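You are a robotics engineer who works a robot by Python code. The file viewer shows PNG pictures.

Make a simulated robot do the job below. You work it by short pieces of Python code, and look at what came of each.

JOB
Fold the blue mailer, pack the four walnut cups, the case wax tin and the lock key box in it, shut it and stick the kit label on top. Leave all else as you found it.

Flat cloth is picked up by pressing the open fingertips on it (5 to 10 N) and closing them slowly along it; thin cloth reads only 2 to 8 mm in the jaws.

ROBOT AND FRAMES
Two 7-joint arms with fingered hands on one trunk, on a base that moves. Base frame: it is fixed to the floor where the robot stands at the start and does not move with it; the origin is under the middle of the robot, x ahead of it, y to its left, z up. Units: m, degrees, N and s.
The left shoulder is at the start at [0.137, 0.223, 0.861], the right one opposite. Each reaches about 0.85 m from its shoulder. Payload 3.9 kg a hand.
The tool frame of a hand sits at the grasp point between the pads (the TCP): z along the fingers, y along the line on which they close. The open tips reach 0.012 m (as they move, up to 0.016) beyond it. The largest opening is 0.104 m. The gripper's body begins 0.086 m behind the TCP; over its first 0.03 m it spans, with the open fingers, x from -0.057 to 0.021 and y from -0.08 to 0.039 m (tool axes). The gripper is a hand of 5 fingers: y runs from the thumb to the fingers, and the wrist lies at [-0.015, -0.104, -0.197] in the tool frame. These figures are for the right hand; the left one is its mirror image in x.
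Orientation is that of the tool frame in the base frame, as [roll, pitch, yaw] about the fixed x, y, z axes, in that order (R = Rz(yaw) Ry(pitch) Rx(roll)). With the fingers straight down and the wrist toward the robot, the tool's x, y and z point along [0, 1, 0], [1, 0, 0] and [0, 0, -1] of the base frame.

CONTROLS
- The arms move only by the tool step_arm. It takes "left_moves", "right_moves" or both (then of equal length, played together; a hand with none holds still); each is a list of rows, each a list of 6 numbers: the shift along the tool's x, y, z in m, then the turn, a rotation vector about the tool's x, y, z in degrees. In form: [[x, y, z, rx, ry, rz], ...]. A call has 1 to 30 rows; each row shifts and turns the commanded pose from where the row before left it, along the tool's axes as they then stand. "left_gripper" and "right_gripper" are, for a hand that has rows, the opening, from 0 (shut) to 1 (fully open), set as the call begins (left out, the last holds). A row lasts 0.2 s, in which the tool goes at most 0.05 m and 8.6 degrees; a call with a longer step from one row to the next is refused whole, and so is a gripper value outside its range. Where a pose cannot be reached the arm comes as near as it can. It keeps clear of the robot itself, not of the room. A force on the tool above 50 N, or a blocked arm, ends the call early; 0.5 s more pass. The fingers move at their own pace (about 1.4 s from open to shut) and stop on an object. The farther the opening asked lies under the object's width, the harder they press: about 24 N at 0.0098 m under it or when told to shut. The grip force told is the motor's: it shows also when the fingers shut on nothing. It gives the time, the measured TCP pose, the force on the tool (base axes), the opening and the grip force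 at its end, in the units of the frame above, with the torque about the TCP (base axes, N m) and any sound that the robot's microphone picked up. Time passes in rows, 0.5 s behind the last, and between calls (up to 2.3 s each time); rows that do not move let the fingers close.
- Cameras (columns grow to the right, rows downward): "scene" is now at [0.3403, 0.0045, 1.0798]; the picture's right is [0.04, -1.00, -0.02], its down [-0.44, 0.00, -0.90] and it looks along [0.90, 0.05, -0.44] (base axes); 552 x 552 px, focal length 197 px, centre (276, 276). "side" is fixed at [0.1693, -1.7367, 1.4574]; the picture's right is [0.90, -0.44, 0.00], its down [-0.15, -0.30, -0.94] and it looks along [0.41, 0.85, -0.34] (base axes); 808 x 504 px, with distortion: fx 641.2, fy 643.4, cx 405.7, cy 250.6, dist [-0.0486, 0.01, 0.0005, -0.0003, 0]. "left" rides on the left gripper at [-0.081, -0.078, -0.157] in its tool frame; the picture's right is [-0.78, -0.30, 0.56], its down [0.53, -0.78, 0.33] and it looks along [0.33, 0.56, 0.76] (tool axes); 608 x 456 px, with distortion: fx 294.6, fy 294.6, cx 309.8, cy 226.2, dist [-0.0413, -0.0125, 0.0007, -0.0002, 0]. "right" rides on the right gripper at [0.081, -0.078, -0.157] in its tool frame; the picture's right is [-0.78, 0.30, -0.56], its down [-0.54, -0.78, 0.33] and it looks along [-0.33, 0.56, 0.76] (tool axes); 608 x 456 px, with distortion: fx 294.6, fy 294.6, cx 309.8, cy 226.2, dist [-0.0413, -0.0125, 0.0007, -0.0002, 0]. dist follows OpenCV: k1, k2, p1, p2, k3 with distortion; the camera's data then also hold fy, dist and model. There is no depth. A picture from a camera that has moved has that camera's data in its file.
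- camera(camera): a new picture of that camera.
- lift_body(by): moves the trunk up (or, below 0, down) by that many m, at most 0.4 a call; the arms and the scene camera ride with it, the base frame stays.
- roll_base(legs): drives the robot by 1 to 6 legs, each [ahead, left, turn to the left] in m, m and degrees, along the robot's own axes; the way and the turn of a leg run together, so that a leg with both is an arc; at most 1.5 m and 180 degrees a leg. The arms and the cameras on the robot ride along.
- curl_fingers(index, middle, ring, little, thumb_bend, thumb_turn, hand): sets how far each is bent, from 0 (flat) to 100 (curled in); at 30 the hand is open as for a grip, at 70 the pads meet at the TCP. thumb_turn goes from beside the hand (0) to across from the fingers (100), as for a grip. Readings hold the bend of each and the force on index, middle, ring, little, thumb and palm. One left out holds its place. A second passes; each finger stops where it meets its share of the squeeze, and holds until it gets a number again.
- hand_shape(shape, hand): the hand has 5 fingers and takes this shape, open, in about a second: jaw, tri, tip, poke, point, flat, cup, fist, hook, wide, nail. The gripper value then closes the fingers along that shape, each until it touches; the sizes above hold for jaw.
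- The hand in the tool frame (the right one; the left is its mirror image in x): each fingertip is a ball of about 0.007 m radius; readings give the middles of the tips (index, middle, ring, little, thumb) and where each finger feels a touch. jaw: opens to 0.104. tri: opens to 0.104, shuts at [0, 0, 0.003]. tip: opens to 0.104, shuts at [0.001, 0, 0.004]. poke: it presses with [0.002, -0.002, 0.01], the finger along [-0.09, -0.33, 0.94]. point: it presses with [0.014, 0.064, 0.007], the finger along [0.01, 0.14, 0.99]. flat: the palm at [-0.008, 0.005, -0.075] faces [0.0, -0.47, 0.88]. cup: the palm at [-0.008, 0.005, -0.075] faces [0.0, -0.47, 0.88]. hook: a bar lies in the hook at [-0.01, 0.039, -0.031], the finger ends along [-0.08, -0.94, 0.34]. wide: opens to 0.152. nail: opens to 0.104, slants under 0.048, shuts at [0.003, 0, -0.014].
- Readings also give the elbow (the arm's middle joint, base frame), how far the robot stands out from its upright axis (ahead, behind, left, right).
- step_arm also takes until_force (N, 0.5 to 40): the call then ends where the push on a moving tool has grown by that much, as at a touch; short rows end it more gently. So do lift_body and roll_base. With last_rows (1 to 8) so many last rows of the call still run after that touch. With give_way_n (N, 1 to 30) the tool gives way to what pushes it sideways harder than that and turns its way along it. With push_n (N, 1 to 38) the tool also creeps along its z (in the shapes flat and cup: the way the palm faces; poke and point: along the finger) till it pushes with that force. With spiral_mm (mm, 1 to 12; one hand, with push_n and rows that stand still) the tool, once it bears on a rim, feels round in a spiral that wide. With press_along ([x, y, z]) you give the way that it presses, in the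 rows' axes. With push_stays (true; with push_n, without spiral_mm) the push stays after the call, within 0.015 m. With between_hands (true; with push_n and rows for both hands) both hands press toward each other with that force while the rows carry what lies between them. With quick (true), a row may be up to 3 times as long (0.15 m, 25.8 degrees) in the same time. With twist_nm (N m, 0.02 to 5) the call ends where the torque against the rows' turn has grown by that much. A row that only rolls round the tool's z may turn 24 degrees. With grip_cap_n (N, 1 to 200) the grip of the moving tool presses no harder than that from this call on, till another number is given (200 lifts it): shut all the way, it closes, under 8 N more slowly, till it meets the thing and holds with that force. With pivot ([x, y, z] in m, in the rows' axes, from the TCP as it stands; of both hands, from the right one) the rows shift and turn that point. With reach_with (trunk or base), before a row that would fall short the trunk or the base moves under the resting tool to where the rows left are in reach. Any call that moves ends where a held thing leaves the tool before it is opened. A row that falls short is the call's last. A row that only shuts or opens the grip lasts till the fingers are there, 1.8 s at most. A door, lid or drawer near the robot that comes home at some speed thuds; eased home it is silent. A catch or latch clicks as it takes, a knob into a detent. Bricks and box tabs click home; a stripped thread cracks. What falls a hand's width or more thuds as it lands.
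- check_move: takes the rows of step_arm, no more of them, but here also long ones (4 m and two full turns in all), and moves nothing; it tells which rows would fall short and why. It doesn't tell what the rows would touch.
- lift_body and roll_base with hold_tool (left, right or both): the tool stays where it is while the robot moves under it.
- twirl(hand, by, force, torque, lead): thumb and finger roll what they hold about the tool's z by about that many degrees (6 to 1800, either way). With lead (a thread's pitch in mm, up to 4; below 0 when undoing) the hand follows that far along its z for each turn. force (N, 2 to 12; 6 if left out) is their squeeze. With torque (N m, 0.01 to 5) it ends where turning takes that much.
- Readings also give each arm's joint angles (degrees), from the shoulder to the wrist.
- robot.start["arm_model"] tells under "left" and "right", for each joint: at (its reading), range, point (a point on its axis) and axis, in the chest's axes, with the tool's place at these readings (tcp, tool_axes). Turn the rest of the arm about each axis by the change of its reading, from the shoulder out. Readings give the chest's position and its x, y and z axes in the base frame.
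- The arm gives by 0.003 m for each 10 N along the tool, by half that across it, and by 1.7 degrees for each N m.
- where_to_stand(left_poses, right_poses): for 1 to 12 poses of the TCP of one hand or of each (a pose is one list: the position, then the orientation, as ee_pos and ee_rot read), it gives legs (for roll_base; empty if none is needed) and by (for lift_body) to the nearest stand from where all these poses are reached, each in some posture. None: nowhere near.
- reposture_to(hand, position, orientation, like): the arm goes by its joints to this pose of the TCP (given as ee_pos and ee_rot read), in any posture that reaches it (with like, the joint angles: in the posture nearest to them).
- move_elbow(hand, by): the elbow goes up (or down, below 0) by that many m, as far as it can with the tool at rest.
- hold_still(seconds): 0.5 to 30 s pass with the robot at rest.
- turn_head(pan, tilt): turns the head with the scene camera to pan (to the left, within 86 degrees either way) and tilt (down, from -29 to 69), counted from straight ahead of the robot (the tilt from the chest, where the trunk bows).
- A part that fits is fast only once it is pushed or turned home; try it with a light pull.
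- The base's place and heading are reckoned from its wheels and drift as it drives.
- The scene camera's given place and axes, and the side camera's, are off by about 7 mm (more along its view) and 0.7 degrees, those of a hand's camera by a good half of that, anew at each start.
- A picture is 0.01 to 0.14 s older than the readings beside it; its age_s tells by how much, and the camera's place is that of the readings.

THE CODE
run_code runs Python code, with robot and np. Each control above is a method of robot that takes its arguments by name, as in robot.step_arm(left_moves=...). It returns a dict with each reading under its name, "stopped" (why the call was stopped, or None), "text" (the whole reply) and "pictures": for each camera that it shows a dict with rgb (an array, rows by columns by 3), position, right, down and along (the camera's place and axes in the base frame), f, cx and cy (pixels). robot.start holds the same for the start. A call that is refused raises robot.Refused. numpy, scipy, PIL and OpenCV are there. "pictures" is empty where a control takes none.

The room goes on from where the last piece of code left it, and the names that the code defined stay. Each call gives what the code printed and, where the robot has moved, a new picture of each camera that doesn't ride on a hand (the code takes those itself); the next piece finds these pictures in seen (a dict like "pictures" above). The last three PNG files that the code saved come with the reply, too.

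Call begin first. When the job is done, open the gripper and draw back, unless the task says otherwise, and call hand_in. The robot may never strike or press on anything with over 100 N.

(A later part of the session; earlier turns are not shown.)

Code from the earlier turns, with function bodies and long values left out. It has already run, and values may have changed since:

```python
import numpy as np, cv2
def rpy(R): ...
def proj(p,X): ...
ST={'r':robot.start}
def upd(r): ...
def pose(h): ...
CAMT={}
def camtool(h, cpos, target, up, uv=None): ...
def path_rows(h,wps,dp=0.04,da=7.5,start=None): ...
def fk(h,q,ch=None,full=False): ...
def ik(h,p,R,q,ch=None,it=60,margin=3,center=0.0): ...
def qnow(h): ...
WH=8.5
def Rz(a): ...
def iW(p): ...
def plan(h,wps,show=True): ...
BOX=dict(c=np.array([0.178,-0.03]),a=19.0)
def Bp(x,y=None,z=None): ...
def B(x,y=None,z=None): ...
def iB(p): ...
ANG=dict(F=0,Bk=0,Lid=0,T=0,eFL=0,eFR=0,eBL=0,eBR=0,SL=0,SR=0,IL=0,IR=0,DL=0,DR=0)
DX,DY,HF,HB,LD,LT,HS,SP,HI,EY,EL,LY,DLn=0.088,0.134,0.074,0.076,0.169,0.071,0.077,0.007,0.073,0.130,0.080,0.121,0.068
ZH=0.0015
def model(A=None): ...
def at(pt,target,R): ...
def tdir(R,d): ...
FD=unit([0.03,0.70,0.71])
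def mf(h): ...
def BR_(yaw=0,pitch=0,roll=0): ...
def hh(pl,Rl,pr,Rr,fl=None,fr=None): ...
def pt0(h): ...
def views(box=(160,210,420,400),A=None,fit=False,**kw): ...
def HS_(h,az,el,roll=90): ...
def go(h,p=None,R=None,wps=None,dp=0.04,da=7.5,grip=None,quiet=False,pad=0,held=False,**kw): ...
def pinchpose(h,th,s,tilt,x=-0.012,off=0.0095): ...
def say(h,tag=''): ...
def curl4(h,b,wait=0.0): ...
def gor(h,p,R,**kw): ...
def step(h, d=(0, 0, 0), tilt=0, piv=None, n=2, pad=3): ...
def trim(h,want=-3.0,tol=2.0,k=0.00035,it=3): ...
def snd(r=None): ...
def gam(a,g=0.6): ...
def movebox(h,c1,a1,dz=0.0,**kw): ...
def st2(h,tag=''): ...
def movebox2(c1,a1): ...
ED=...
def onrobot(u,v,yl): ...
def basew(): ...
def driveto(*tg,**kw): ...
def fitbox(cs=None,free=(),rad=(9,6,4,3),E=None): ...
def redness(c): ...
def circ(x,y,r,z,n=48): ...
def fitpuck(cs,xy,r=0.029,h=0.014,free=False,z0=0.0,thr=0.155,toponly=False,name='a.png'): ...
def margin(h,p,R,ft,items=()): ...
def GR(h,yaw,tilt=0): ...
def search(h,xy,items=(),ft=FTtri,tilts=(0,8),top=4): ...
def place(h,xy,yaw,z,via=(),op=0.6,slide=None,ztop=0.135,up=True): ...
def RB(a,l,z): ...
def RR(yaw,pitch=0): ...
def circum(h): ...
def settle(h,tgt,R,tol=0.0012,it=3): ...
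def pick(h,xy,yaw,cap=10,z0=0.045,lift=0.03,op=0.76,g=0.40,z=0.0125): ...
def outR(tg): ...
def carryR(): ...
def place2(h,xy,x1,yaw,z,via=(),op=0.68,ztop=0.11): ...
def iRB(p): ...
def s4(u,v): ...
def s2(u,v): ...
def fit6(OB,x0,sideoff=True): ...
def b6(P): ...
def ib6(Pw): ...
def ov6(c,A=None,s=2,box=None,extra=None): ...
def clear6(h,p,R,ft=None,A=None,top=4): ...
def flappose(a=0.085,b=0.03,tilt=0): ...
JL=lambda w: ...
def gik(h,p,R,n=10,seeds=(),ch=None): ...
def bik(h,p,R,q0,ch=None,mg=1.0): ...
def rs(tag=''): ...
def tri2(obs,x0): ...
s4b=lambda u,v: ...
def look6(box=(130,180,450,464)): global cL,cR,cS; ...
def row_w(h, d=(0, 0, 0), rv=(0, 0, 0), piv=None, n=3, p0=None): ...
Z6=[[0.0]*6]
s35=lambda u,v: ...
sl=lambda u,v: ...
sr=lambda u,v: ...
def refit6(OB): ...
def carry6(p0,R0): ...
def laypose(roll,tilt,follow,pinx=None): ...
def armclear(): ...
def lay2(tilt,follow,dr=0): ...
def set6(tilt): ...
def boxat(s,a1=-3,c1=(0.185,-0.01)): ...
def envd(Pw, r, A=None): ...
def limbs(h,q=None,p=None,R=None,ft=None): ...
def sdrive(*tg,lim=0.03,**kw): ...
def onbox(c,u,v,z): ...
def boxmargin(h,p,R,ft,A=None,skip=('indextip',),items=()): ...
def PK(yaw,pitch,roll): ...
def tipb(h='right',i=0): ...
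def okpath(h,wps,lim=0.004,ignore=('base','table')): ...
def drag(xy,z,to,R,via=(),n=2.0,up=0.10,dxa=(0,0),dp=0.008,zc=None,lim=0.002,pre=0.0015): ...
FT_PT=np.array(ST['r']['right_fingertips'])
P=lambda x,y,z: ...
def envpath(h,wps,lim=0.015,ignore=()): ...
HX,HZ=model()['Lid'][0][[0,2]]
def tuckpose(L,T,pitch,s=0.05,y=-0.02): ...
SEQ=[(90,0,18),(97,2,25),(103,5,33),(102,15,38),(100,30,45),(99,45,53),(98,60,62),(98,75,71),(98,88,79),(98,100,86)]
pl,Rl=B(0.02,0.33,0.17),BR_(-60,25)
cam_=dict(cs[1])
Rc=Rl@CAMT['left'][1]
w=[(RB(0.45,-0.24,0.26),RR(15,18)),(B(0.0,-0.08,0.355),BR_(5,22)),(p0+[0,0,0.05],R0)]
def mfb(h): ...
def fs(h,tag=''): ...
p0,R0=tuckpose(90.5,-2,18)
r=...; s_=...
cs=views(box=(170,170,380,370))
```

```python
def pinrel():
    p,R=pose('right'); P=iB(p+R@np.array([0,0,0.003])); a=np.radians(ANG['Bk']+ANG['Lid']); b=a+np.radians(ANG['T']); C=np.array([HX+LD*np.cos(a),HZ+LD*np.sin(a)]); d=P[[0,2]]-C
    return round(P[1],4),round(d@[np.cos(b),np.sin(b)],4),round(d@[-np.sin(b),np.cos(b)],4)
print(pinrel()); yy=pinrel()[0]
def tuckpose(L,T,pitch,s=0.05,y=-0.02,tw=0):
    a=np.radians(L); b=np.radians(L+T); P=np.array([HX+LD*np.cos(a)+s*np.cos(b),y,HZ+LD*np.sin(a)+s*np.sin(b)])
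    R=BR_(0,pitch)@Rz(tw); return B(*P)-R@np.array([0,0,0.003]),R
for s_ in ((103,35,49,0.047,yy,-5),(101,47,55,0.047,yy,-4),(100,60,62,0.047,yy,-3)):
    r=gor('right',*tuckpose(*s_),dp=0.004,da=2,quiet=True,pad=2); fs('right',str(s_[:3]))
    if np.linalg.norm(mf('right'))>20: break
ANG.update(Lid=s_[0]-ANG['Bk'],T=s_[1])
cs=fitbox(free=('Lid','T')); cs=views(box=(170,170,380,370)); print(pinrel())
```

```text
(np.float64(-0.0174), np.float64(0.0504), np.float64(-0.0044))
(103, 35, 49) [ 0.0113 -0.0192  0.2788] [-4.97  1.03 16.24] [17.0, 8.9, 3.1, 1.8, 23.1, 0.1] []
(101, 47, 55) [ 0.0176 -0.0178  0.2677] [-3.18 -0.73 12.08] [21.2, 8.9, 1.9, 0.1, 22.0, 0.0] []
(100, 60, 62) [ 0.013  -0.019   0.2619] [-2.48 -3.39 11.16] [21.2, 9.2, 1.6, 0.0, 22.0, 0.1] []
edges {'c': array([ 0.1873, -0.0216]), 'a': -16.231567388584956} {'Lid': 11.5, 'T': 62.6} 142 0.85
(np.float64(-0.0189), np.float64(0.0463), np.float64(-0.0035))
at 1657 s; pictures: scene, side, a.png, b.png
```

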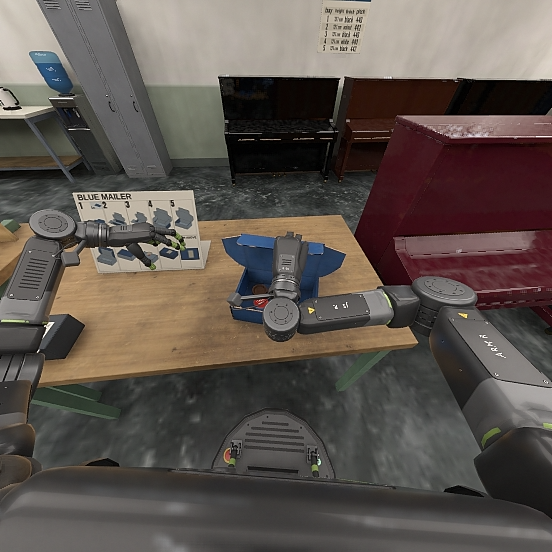

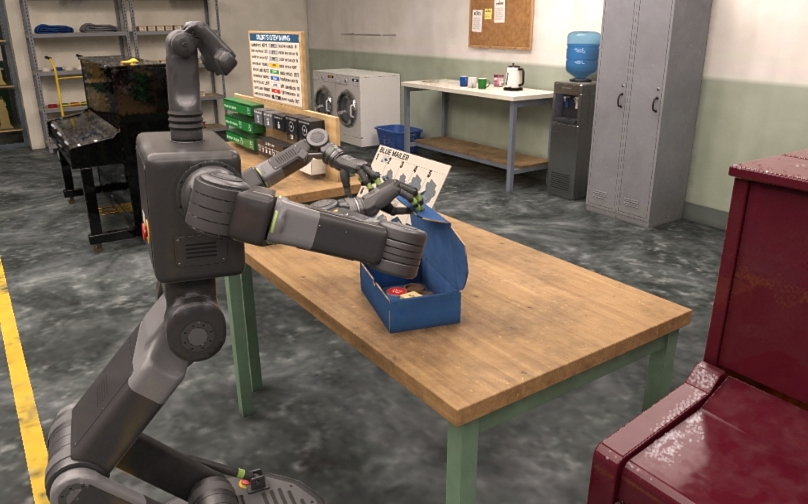

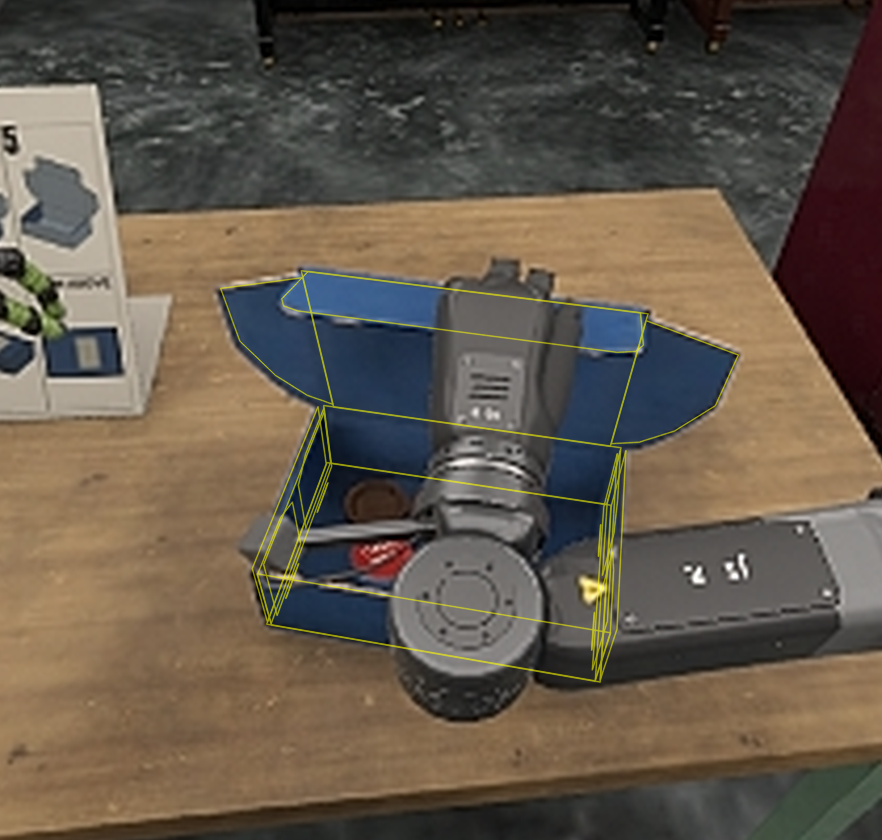

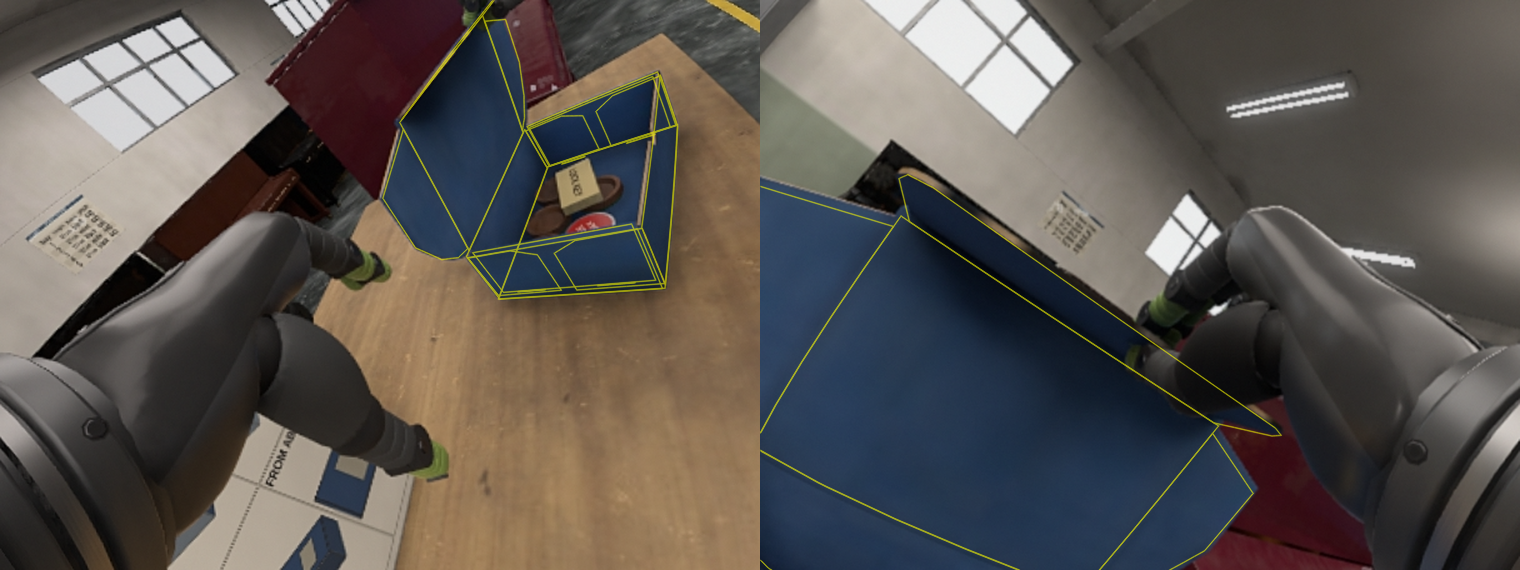

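```python
SQ=((99,73,71,0.047,yy+0.0,-2),(98,86,81,0.047,yy,-1),(98,97,89,0.047,yy,0))
w=[tuckpose(*s_) for s_ in SQ]; print(robot.check_move(right_moves=path_rows('right',w,0.15,25))['text'].split('\n')[0]); plan('right',w)
print(boxmargin('right',*w[-1],np.array(ST['r']['right_fingertips']),A=dict(Lid=9,T=100),skip=('indextip','middletip','ringtip','littletip','thumbtip','thumb','index','middle','ring','little')))
for s_ in SQ:
    r=gor('right',*tuckpose(*s_),dp=0.004,da=2,quiet=True,pad=2); fs('right',str(s_[:3]))
    if np.linalg.norm(mf('right'))>20: break
ANG.update(Lid=s_[0]-ANG['Bk'],T=s_[1])
cs=fitbox(free=('Lid','T')); cs=views(box=(170,170,380,370)); print(pinrel())
```

```text
every row is in reach
 q [  73.   16. -101.  111.  -41. -107.   91.] err 0.000 elbow [-0.039 -0.297  0.268] wrist [-0.021  0.001  0.218]
 q [  71.   14. -107.  104.  -52. -108.   97.] err 0.000 elbow [-0.04  -0.289  0.257] wrist [-0.01 -0.    0.17]
 q [  69.   12. -110.   97.  -59. -110.  101.] err 0.000 elbow [-0.041 -0.279  0.247] wrist [ 0.004 -0.002  0.132]
(np.float64(0.05273603526219161), 'F-wrist')
(99, 73, 71) [ 0.0132 -0.0173  0.251 ] [-2.52 -2.81 11.89] [21.9, 11.7, 2.2, 0.1, 23.6, 0.0] []
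(98, 86, 81) [ 0.0148 -0.0166  0.2414] [-2.27 -0.9  12.94] [23.6, 10.0, 3.3, 0.5, 24.2, 0.1] []
(98, 97, 89) [ 0.0181 -0.0176  0.2346] [-2.83 -1.37 14.62] [22.4, 10.4, 4.2, 1.1, 24.1, 0.0] []
edges {'c': array([ 0.1887, -0.0205]), 'a': -16.56038693473354} {'Lid': 9.6, 'T': 95.3} 126 0.61
(np.float64(-0.0189), np.float64(0.045), np.float64(-0.0008))
at 1662 s; pictures: scene, side, a.png, b.png
```

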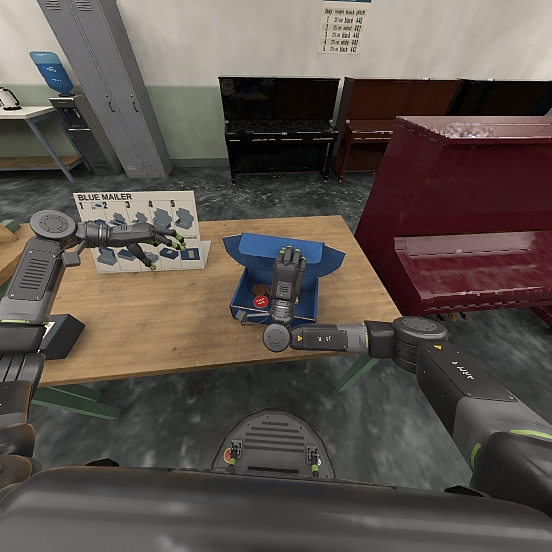

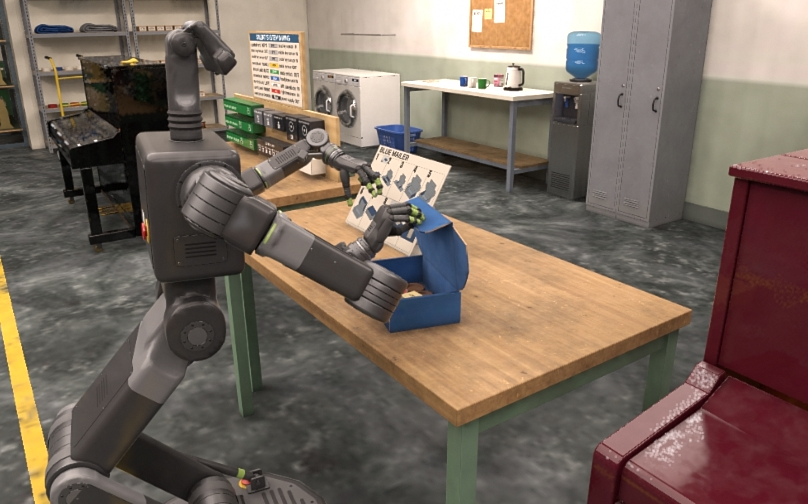

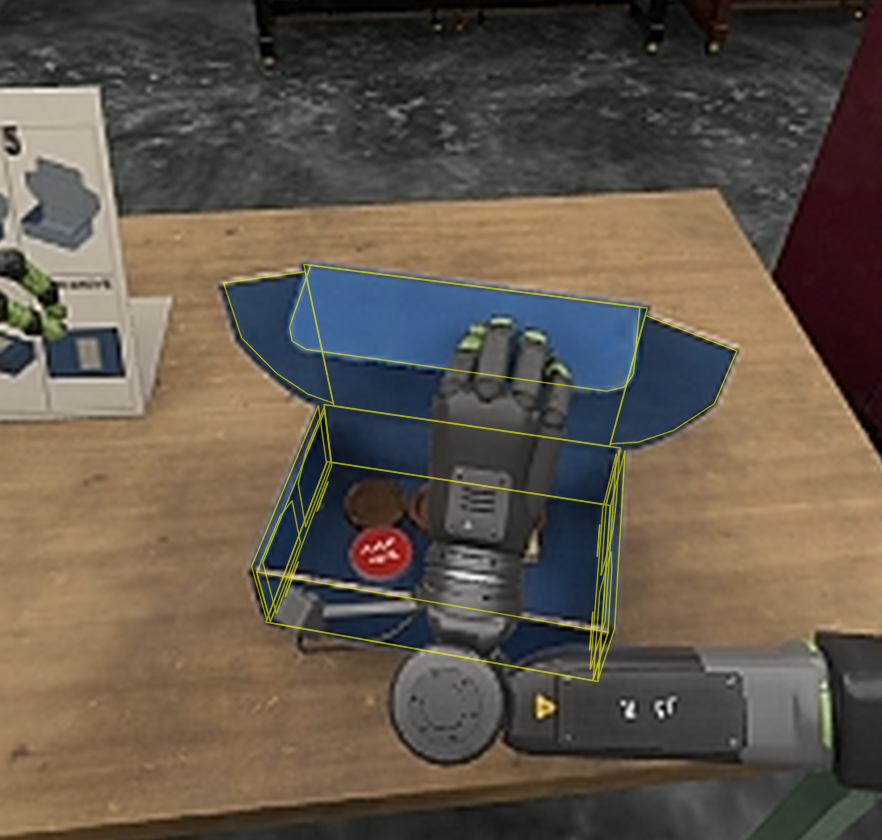

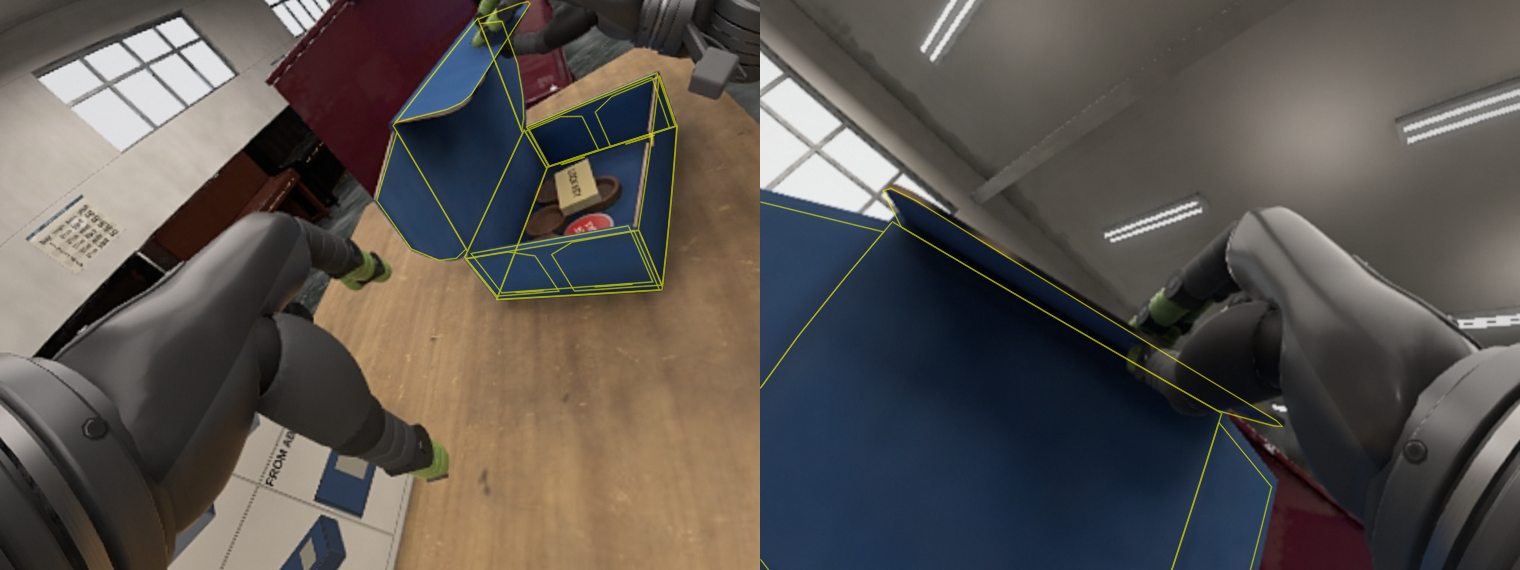

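```python
for s_ in ((97,87,85,0.046,yy,0),(96,78,78,0.046,yy,0),(95,70,72,0.046,yy,0),(94,63,66,0.046,yy,0)):
    r=gor('right',*tuckpose(*s_),dp=0.004,da=2,quiet=True,pad=3); fs('right',str(s_[:3]))
    if mfb('right')[2]<1.5: break
upd(robot.step_arm(right_moves=Z6*5,right_gripper=0.4)); fs('right','open')
p,R=pose('right'); w=[(p-0.05*R[:,2],R)]; okpath('right',w,ignore=('T',)); go('right',wps=w,dp=0.01,quiet=True,pad=2); fs('right','back')
ANG.update(Lid=s_[0]-ANG['Bk'],T=s_[1])
cs=fitbox(free=('Lid','T')); cs=views(box=(170,170,380,370))
```

```text
(97, 87, 85) [ 0.0212 -0.0188  0.2402] [-1.3  -3.57 10.22] [21.8, 8.2, 3.0, 1.4, 24.6, 0.0] []
(96, 78, 78) [ 0.0229 -0.0165  0.2477] [-0.56 -2.7   6.29] [18.8, 7.3, 2.6, 1.7, 24.2, 0.0] []
(95, 70, 72) [ 0.0297 -0.0164  0.2576] [-0.38 -0.48  3.  ] [17.2, 6.3, 2.2, 2.1, 24.9, 0.0] []
(94, 63, 66) [ 0.0321 -0.0177  0.2636] [-0.17  1.31  1.95] [16.5, 6.2, 1.7, 1.9, 24.7, 0.1] []
open [ 0.0323 -0.0181  0.2631] [-0.15  0.19  0.43] [0.0, 0.0, 0.1, 0.1, 0.0, 0.1] []
back [-0.0136 -0.0175  0.2842] [0.11 0.01 0.6 ] [0.0, 0.0, 0.0, 0.0, 0.1, 0.1] []
edges {'c': array([ 0.1895, -0.0191]), 'a': -17.03366765334808} {'Lid': 5.3, 'T': 64.6} 147 0.79
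at 1672 s; pictures: scene, side, a.png, b.png
```

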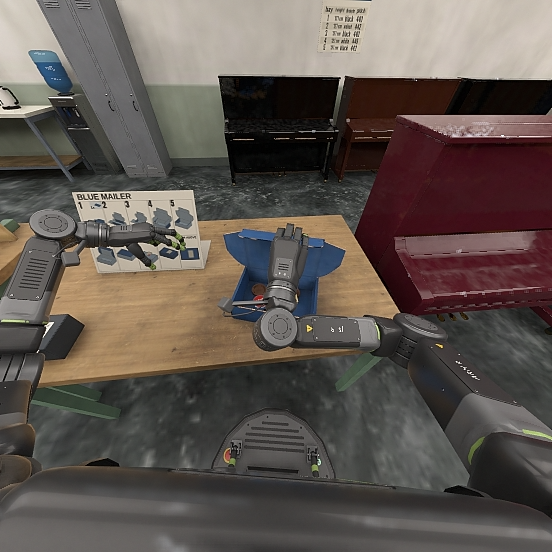

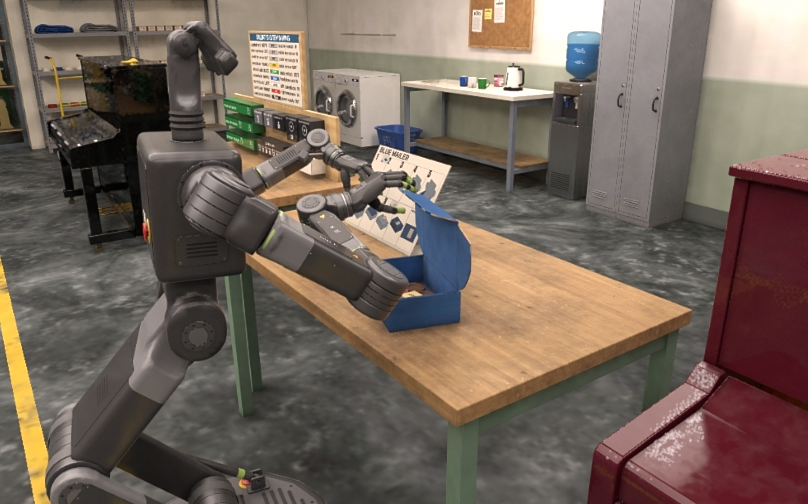

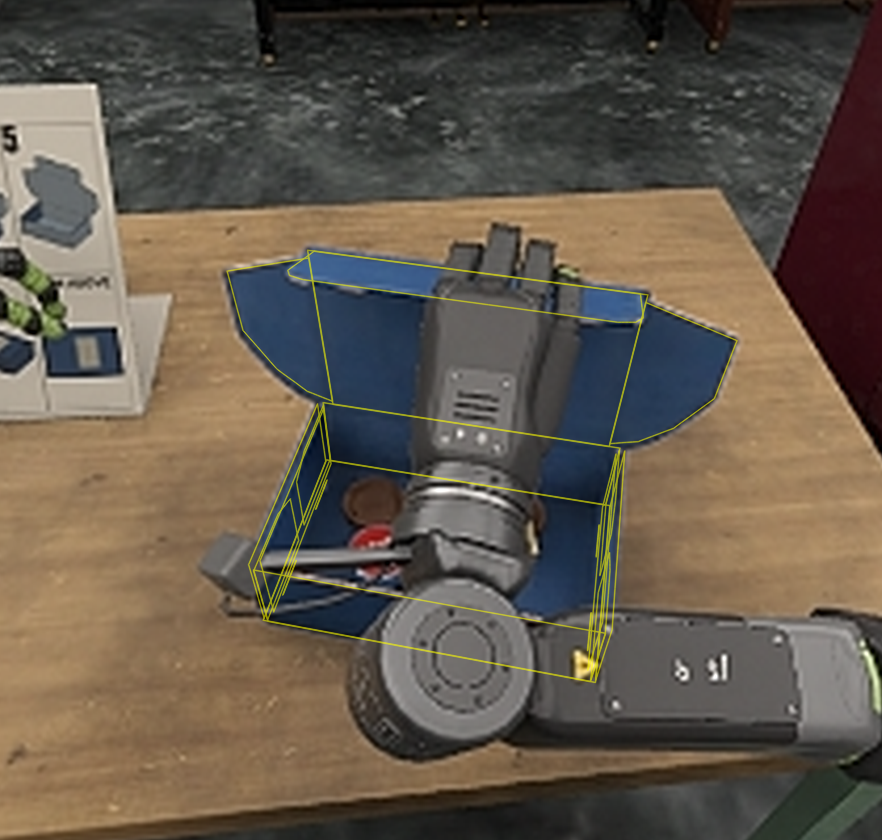

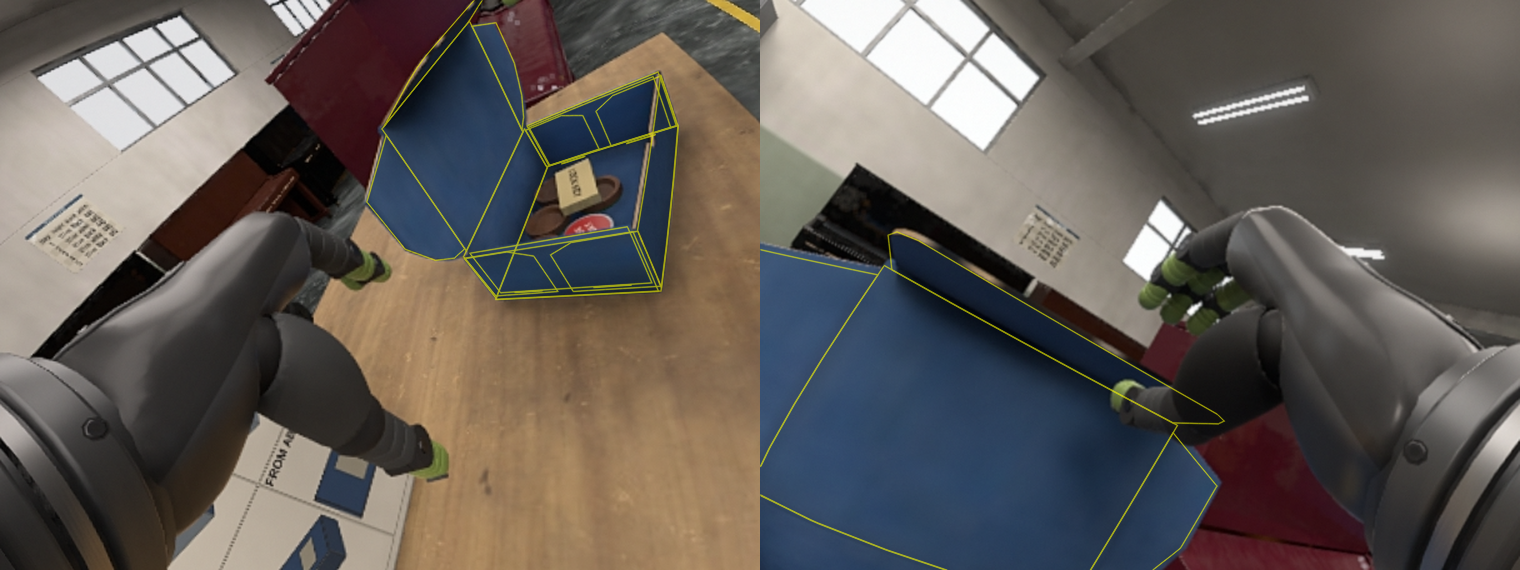

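```python
def flaptip(h,D,L,a=0.075,r=0.052,off=0.0085):
    sg=1 if h=='left' else -1; l=np.radians(L); d=np.radians(D); Y=np.array([0,1.,0]); u2=np.array([np.cos(l),0,np.sin(l)]); n2=np.array([-np.sin(l),0,np.cos(l)])
    return np.array([HX,sg*LY,HZ])+a*u2+r*(sg*np.cos(d)*Y+np.sin(d)*n2)+off*(sg*np.sin(d)*Y-np.cos(d)*n2)
FTP={'right':FT_PT.copy(),'left':FT_PT*[-1,1,1]}
def flapgo(h,D,L,az,el=-15,**k):
    R=HS_(h,az,el,90); return at(FTP[h][0],Bp(*flaptip(h,D,L,**k)),R),R
print((Rz(-WH-BOX['a'])@HS_('right',90,-15,90)@FD).round(2),(Rz(-WH-BOX['a'])@HS_('right',90,15,90)@FD).round(2))
pl,Rl=B(-0.0885,0.035,0.046),BR_(0,8)
print(ik('left',pl,Rl,qnow('left')))
for D,L,az in ((-12,94,92),(0,96,92),(30,103,88),(60,101,80),(90,96,70),(115,92,62),(135,89,55)):
    p,R=flapgo('right',D,L,az,el=15); q,e1,e2=ik('right',p,R,[50,55,-60,70,60,-40,0])
    print(D,iB(p+R@FT_PT[0]).round(3),boxmargin('right',p,R,FT_PT,A=dict(Lid=L-89,DR=max(D,0))),hh(pl,Rl,p,R,JL(0.003),FT_PT),q.round(),round(e1,3))
```

```text
[-0.    0.97 -0.26] [-0.    0.97  0.26]
(array([ 27.6309,  24.7228, -51.021 , 123.5269,   2.3505, -87.8493,  49.4523]), np.float64(1.5289410428328086e-06), np.float64(0.00014089284537119405))
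-12 [ 0.103 -0.17   0.154] (np.float64(0.015993336666066883), 'DR-index') (241, 'palm', 'indextip') [ 38.  52. -45. 111.  60. -46.   2.] 0.062
0 [ 0.09  -0.173  0.153] (np.float64(0.005500968639792674), 'DR-index') (235, 'palm', 'indextip') [ 38.  52. -45. 113.  60. -46.   4.] 0.065
30 [ 0.054 -0.17   0.146] (np.float64(0.011048748028497842), 'DR-index') (212, 'palm', 'indextip') [ 50.  55. -63. 117.  60. -36.  15.] 0.091
60 [ 0.035 -0.154  0.143] (np.float64(0.014970705824996993), 'DR-index') (189, 'palm', 'indextip') [ 43.  54. -56. 119.  60. -36.  15.] 0.073
90 [ 0.03  -0.13   0.147] (np.float64(0.016431720211776697), 'DR-index') (165, 'palm', 'indextip') [ 21.  55. -48. 120.  75.  -4.  62.] 0.064
115 [ 0.036 -0.107  0.151] (np.float64(-0.0023575196276038), 'SR-little') (143, 'palm', 'middle') [ 51.  51. -93.  93.  45.  47. 101.] 0.0
135 [ 0.048 -0.09   0.153] (np.float64(-0.006910652364364136), 'SR-little') (122, 'palm', 'middle') [ 45.  48. -85.  95.  53.  39.  89.] 0.0
at 1672 s; pictures: none, as the robot has not moved
```

```python
for el in (-15,-28):
  q=np.array([50,55,-60,70,90,-40,0.])
  for D,L,az in ((-12,94,92),(0,96,92),(30,103,88),(60,101,80),(90,96,70),(115,92,62),(135,89,55)):
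    p,R=flapgo('right',D,L,az,el=el); q,e1=bik('right',p,R,q); _,_,pts,_=fk('right',q,full=True)
    m=boxmargin('right',p,R,FT_PT,A=dict(Lid=L-89,DR=max(D,0)))
    print(el,D,round(m[0]*1000),m[1],q.round(),round(e1,3),'wrist',iW(pts[5]).round(2),'elbow',iW(pts[3]).round(2))
print(qnow('right'))
```

```text
-15 -12 17 DR-index [ 51.  39. -38.  57. 126. -89.   2.] 0.0 wrist [ 0.15 -0.46  0.2 ] elbow [-0.15 -0.41  0.22]
-15 0 6 DR-index [ 48.  41. -37.  62. 126. -87.   3.] 0.0 wrist [ 0.13 -0.46  0.2 ] elbow [-0.17 -0.42  0.21]
-15 30 13 DR-index [ 37.  48. -34.  78. 128. -76.   7.] 0.0 wrist [ 0.08 -0.44  0.2 ] elbow [-0.22 -0.44  0.2 ]
-15 60 16 DR-index [ 28.  52. -32.  94. 127. -60.  13.] 0.0 wrist [ 0.04 -0.4   0.19] elbow [-0.26 -0.45  0.2 ]
-15 90 17 DR-index [ 23.  54. -34. 107. 118. -41.  25.] 0.0 wrist [ 0.   -0.34  0.2 ] elbow [-0.28 -0.45  0.2 ]
-15 115 16 DR-index [ 24.  53. -39. 113.  99. -28.  45.] 0.0 wrist [-0.01 -0.3   0.2 ] elbow [-0.27 -0.45  0.19]
-15 135 14 DR-index [ 22.  46. -36. 116.  71. -28.  69.] 0.0 wrist [-0.01 -0.26  0.2 ] elbow [-0.26 -0.42  0.17]
-28 -12 14 DR-thumbtip [ 56.  43. -44.  65. 119. -86.  12.] 0.0 wrist [ 0.15 -0.44  0.26] elbow [-0.15 -0.42  0.25]
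-28 0 6 DR-index [ 54.  45. -43.  69. 119. -85.  13.] 0.0 wrist [ 0.14 -0.44  0.26] elbow [-0.16 -0.43  0.24]
-28 30 13 DR-index [ 45.  52. -41.  85. 120. -75.  19.] 0.0 wrist [ 0.09 -0.42  0.25] elbow [-0.21 -0.45  0.24]
-28 60 15 DR-index [ 38.  57. -40.  99. 117. -60.  29.] 0.0 wrist [ 0.05 -0.38  0.25] elbow [-0.24 -0.47  0.24]
-28 90 15 DR-index [ 36.  59. -43. 111. 104. -45.  48.] 0.0 wrist [ 0.02 -0.33  0.25] elbow [-0.25 -0.47  0.24]
-28 115 14 DR-index [ 38.  56. -48. 117.  84. -39.  70.] 0.0 wrist [ 0.01 -0.29  0.26] elbow [-0.24 -0.46  0.23]
-28 135 13 DR-index [ 37.  50. -45. 119.  64. -42.  89.] 0.0 wrist [ 0.   -0.25  0.26] elbow [-0.22 -0.44  0.21]
[  57.7   13.2  -81.   119.3  -47.4 -101.7   70.7]
at 1672 s; pictures: none, as the robot has not moved
```

```python
Rs=HS_('right',92,-22,90); TP=FTP['right'][0]
w=[(B(-0.04,-0.16,0.29),BR_(25,45)),(at(TP,Bp(0.02,-0.24,0.20),HS_('right',70,-25,90)),HS_('right',70,-25,90))]
plan('right',w); envpath('right',w,lim=0.02); go('right',wps=w,dp=0.03,da=7,quiet=True); print(qnow('right'))
pt0('right'); upd(robot.hold_still(seconds=1.0)); FTP['right']=np.array(ST['r']['right_fingertips']); print(FTP['right'][0])
upd(robot.hand_shape(shape='jaw',hand='left'))
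def holdfront(h,y,n=14,pitch=8,via=()):
    R=BR_(0,pitch); w=list(via)+[(B(-0.0885,y,0.11),R)]; envpath(h,w,lim=0.012); go(h,wps=w,dp=0.03,grip=0.33,quiet=True,pad=1,grip_cap_n=200)
    r=go(h,B(-0.0885,y,0.047),R,dp=0.007,until_force=2,quiet=True); assert not r['stopped']
    upd(robot.step_arm(**{h+'_moves':Z6*5,h+'_gripper':0.0})); fs(h,'pinch')
    upd(robot.step_arm(**{h+'_moves':Z6*6},push_n=n,push_stays=True,press_along=tdir(R,(0,0,-1)))); fs(h,'press')
holdfront('left',0.035,via=[(B(-0.10,0.18,0.16),BR_(-30,12))])
cs=fitbox(free=('Lid','T')); cs=views(box=(170,170,380,370))
```

```text
q [ 97.  64. -99. 133.   8. -46.  89.] err 0.082 elbow [-0.207 -0.488  0.391] wrist [-0.04  -0.236  0.362]
 q [ 106.   82. -121.  109.  156.  -41.    7.] err 0.070 elbow [-0.309 -0.508  0.387] wrist [-0.029 -0.437  0.294]
clearance [('box', 0.031), ('table', 0.149), ('piano', 0.153)] [ 103.   82. -118.  109.  155.  -41.    8.]
Traceback (most recent call last):
  File "code234", line 3, in <module>
    plan('right',w); envpath('right',w,lim=0.02); go('right',wps=w,dp=0.03,da=7,quiet=True); print(qnow('right'))
                     ~~~~~~~^^^^^^^^^^^^^^^^^^^^
  File "code220", line 11, in envpath
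    if 'every' not in t: raise Stop(t)
                         ^^^^^^^^^^^^^
Stop: right hand would fall short: row 2, 3, 4, 5 (row 2: joint 4 at its end (1 is at the shoulder); short by 0.043 m and 9.0 degrees; another posture of the arm reaches the last pose; with reach_with the robot looks for a place from which the rows are in reach)
at 1672 s; pictures: scene, side
```

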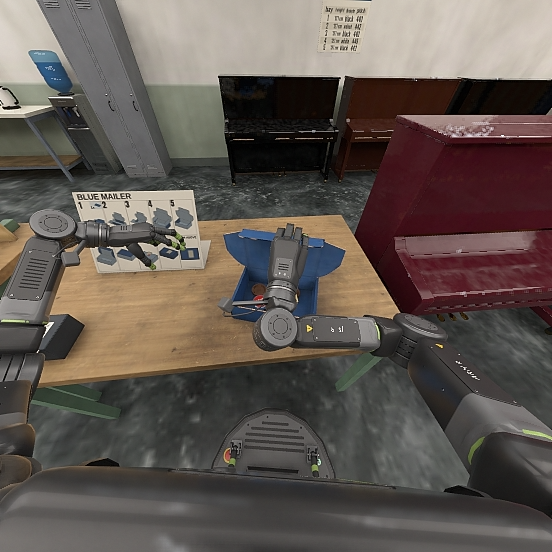

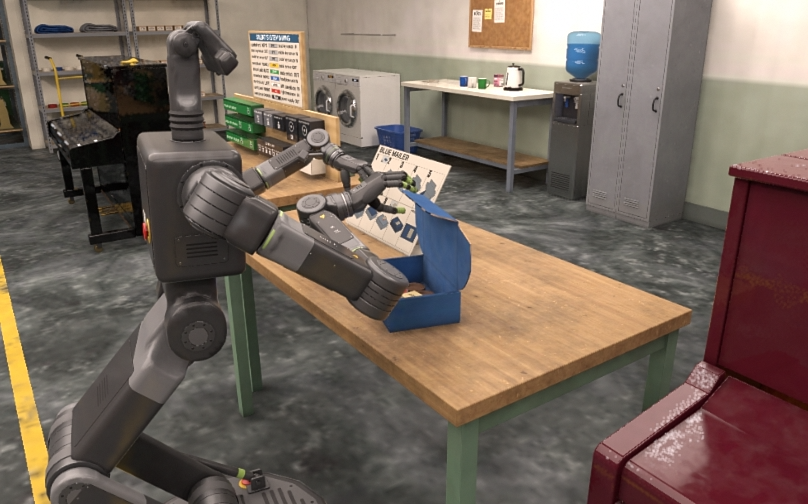

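```python
def jpath(h,qs,stepdeg=14):
    q=qnow(h); out=[]; worst={}
    for q1 in qs:
        q1=np.array(q1,float); n=max(1,int(np.ceil(np.abs(q1-q).max()/stepdeg)))
        for i in range(1,n+1):
            qq=q+(q1-q)*i/n; p,R=fk(h,qq); out.append((p,R))
            for k,v in envd(*limbs(h,qq)).items(): worst[k]=min(worst.get(k,9),v)
        q=q1
    print('jpath',len(out),[(k,round(float(v),3)) for k,v in sorted(worst.items(),key=lambda t:t[1])[:3]]); return out,min(worst.values())
Re=HS_('right',75,-22,90); pe=at(TP,Bp(0.03,-0.24,0.18),Re)
qe,e=bik('right',pe,Re,np.array([40,55,-38,90,120,-65,18.])); print(qe.round(),e)
for via in ([],[[50,45,-55,120,0,-80,60]],[[45,55,-45,120,10,-75,55]],[[55,40,-65,128,-20,-90,65],[42,60,-42,112,50,-65,45]]):
    w,m=jpath('right',via+[qe]); print([iB(x[0]).round(2).tolist() for x in w[::2]])
```

```text
[ 21.  66. -21. 100. 129. -62.  20.] 2.3802014079640148e-06
jpath 13 [('box', -0.009), ('table', -0.007), ('piano', 0.122)]
[[0.01, -0.04, 0.22], [0.02, -0.1, 0.11], [-0.01, -0.15, 0.03], [-0.06, -0.19, 0.01], [-0.09, -0.21, 0.03], [-0.09, -0.23, 0.09], [-0.07, -0.27, 0.19]]
jpath 14 [('box', -0.007), ('table', 0.041), ('piano', 0.122)]
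[[0.03, -0.07, 0.25], [0.08, -0.17, 0.2], [0.07, -0.24, 0.14], [0.02, -0.25, 0.08], [-0.03, -0.25, 0.06], [-0.07, -0.25, 0.09], [-0.07, -0.26, 0.15]]
jpath 14 [('box', -0.007), ('table', 0.061), ('piano', 0.122)]
[[0.03, -0.07, 0.25], [0.08, -0.19, 0.2], [0.09, -0.31, 0.19], [0.04, -0.31, 0.11], [-0.01, -0.29, 0.08], [-0.05, -0.27, 0.1], [-0.07, -0.26, 0.15]]
jpath 13 [('box', 0.003), ('table', 0.071), ('piano', 0.122)]
[[0.03, -0.1, 0.26], [0.06, -0.21, 0.2], [0.05, -0.26, 0.13], [0.03, -0.29, 0.11], [-0.02, -0.28, 0.1], [-0.06, -0.26, 0.13], [-0.07, -0.27, 0.19]]
at 1672 s; pictures: none, as the robot has not moved
```

```python
import inspect
print(BOX, ANG)
views()
```

```text
save (p, name, box=None, s=1)
Rm (rpy)
rpy (R)
ray (p, u, v)
onz (p, u, v, z)
proj (p, X)
tri (*obs)
cam (h)
ortho (p, z, x0, x1, y0, y1, res=0.001, grid=0.1, name=None)
upd (r)
pose (h)
brief (r=None, hands=('left', 'right'))
rows_between (p0, R0, p1, R1, dp=0.04, da=7.5, n=None)
camtool (h, cpos, target, up, uv=None)
path_rows (h, wps, dp=0.04, da=7.5, start=None)
go (h, p=None, R=None, wps=None, dp=0.04, da=7.5, grip=None, quiet=False, pad=0, held=False, **kw)
chk (h, p=None, R=None, wps=None)
planeview (p, o, ex, ey, w, h, res, name=None)
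rotv (a, t)
chest (r=None)
fk (h, q, ch=None, full=False)
ik (h, p, R, q, ch=None, it=60, margin=3, center=0.0)
qnow (h)
Rz (a)
Ry (a)
Rx (a)
W (x, y=None, z=None)
iW (p)
WR (yaw=0, pitch=0, roll=0)
wortho (p, z=0.002, x0=-0.15, x1=0.65, y0=-0.45, y1=0.45, res=0.0008, grid=0.05, name='a.png')
RR (yaw, pitch=0)
shot (tag)
unit (v)
align (a_t, n_t, a_w, n_w)
HR (a, n)
dirv (az, el)
plan (h, wps, show=True)
upright (c, name=None, fov=100, w=1400, h=700, target=None, f=None)
tips (h, r=None)
rel (h, d, n=1, pad=2, quiet=True, **kw)
Bp (x, y=None, z=None)
B (x, y=None, z=None)
iB (p)
bortho (p, z=0.003, x0=-0.2, x1=0.45, y0=-0.33, y1=0.33, res=0.0006, grid=0.05, name='a.png')
model (A=None)
overlay (c, A=None, s=2, box=None, name=None, pts=None, col=(255, 255, 0), only=None, alpha=0.6)
snap (h)
views (box=(160, 210, 420, 400), A=None, fit=False, **kw)
least_squares (fun, x0, jac='2-point', bounds=(-inf, inf), method='trf', ftol=1e-08, xtol=1e-08, gtol=1e-08, x_scale=None, loss='linear', f_scale=1.0, diff_step=None, tr_solver=None, tr_options=None, jac_sparsity=None, max_nfev=None, verbose=0, args=(), kwargs=None, callback=None, workers=None)
map_coordinates (input, coordinates, output=None, order=3, mode='constant', cval=0.0, prefilter=True)
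corr (c, k=None)
blue (c)
edgeobs (c0, rad=6)
PK (yaw, pitch, roll)
P (x, y, z)
seenc (h)
at (pt, target, R)
tdir (R, d)
fitflat (c, rad=8)
edgeobs_c (c, rad)
go2 (wl, wr, dp=0.04, da=7.5, quiet=False, pre=0, pad=0, **kw)
FR (az, el, n=(0, 0, -1), h='right')
hold (h, pb, R, n=12, z0=0.03, via=True, pt=(0, 0, 0), grip=None)
arcF (th, y=-0.05, rho=0.058, off=0.0095)
mf (h)
BR_ (yaw=0, pitch=0, roll=0)
cyl (c, u, v, o, ax, rad, e0, e1)
angF (c, u, v)
edge_pts (c, rows)
bendF (peak, start=40, y=-0.03, rho=0.06, dwell=3)
crop (c, box, s)
FL (az, el, n=(0, 0, -1))
arcB (th, y=-0.145, s=0.18, off=0.0095)
handsph (h, ft=None)
polydist (P, Q)
clear (h, p, R, A=None, ft=None, lim=0.006, tilt=0, show=True, tag='')
hh (pl, Rl, pr, Rr, fl=None, fr=None)
drawhand (im, c, h, p, R, ft, s)
rock (h, ang, n=12, push=7)
ony (c, u, v, y)
wB (ths, azs, els, y=-0.14, s=0.185)
angB (c, u, v, rad=0.076)
wBf (ths, y=-0.14, s=0.2, az=80, el=-25)
pushback (to)
arcE (k, ph, rho=0.062, z=0.04, off=0.0095)
earpath (k, phs, azf, elf, **kw)
safe (h, wps, A=None, lim=0.004, ignore=(), ft=None)
s2 (u, v)
fitpts (obs, free=(), pose_=True, prior=None)
pt0 (h)
minimize (fun, x0, args=(), method=None, jac=None, hess=None, hessp=None, bounds=None, constraints=(), tol=None, callback=None, options=None)
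gaussian_filter (input, sigma, order=0, output=None, mode='reflect', cval=0.0, truncate=4.0, *, radius=None, axes=None)
fitslots (cs, slots=('La', 'Lb', 'Ra', 'Rb'), rng=0.008)
drive (legs, fit=True, **kw)
earsteps (k, seq, AZ, EL, fmax=4.0, **kw)
pin (h, pb, R, n=6, z0=0.025)
repost (h, like, p=None, R=None)
arcS (sy, th, x, s=0.11, off=0.0095)
HS_ (h, az, el, roll=90)
fitedges (cs, edges, free=(), rad=(7, 5, 3), pose_=True, ns=8)
FLAPS (s)
release (h, dz=0.025, d=(0, 0))
arcI (sy, th, be, x, r=0.052, off=0.0095)
pinchpose (h, th, s, tilt, x=-0.012, off=0.0095)
say (h, tag='')
curl4 (h, b, wait=0.0)
gor (h, p, R, **kw)
_b (r=None, hands=('left', 'right'))
step (h, d=(0, 0, 0), tilt=0, piv=None, n=2, pad=3)
trim (h, want=-3.0, tol=2.0, k=0.00035, it=3)
snd (r=None)
gam (a, g=0.6)
st2 (h, tag='')
movebox (h, c1, a1, dz=0.0, **kw)
movebox2 (c1, a1)
onrobot (u, v, yl)
basew ()
driveto (*tg, **kw)
fitbox (cs=None, free=(), rad=(9, 6, 4, 3), E=None)
redness (c)
circ (x, y, r, z, n=48)
fitpuck (cs, xy, r=0.029, h=0.014, free=False, z0=0.0, thr=0.155, toponly=False, name='a.png')
GR (h, yaw, tilt=0)
margin (h, p, R, ft, items=())
search (h, xy, items=(), ft=array([[ 0.008 ,  0.04  ,  0.0045],
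       [-0.0085,  0.041 ,  0.0044],
       [-0.0254, -0.0073, -0.0556],
       [-0.0358, -0.0085, -0.0604],
       [ 0.    , -0.0405,  0.0036]]), tilts=(0, 8), top=4)
pick (h, xy, yaw, cap=10, z0=0.045, lift=0.03, op=0.76, g=0.4, z=0.0125)
place (h, xy, yaw, z, via=(), op=0.6, slide=None, ztop=0.135, up=True)
RB (a, l, z)
outR (tg)
circum (h)
settle (h, tgt, R, tol=0.0012, it=3)
carryR ()
place2 (h, xy, x1, yaw, z, via=(), op=0.68, ztop=0.11)
iRB (p)
s4 (u, v)
fit6 (OB, x0, sideoff=True)
b6 (P)
ib6 (Pw)
ov6 (c, A=None, s=2, box=None, extra=None)
clear6 (h, p, R, ft=None, A=None, top=4)
flappose (a=0.085, b=0.03, tilt=0)
JL (w)
gik (h, p, R, n=10, seeds=(), ch=None)
bik (h, p, R, q0, ch=None, mg=1.0)
rs (tag='')
tri2 (obs, x0)
s4b (u, v)
look6 (box=(130, 180, 450, 464))
row_w (h, d=(0, 0, 0), rv=(0, 0, 0), piv=None, n=3, p0=None)
s35 (u, v)
sl (u, v)
sr (u, v)
refit6 (OB)
carry6 (p0, R0)
laypose (roll, tilt, follow, pinx=None)
armclear ()
lay2 (tilt, follow, dr=0)
set6 (tilt)
boxat (s, a1=-3, c1=(0.185, -0.01))
envd (Pw, r, A=None)
limbs (h, q=None, p=None, R=None, ft=None)
sdrive (*tg, lim=0.03, **kw)
onbox (c, u, v, z)
boxmargin (h, p, R, ft, A=None, skip=('indextip',), items=())
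tipb (h='right', i=0)
okpath (h, wps, lim=0.004, ignore=('base', 'table'))
drag (xy, z, to, R, via=(), n=2.0, up=0.1, dxa=(0, 0), dp=0.008, zc=None, lim=0.002, pre=0.0015)
envpath (h, wps, lim=0.015, ignore=())
tuckpose (L, T, pitch, s=0.05, y=-0.02, tw=0)
mfb (h)
fs (h, tag='')
pinrel ()
flaptip (h, D, L, a=0.075, r=0.052, off=0.0085)
flapgo (h, D, L, az, el=-15, **k)
jpath (h, qs, stepdeg=14)
{'c': array([ 0.1895, -0.0191]), 'a': -17.03366765334808} {'F': 90.0, 'Bk': 89.0, 'Lid': 5.3, 'T': 64.6, 'eFL': 90, 'eFR': 90, 'eBL': 90, 'eBR': 90, 'SL': 90, 'SR': 90, 'IL': 180, 'IR': 180, 'DL': -0.7, 'DR': -0.4}
at 1672 s; pictures: a.png, b.png
```

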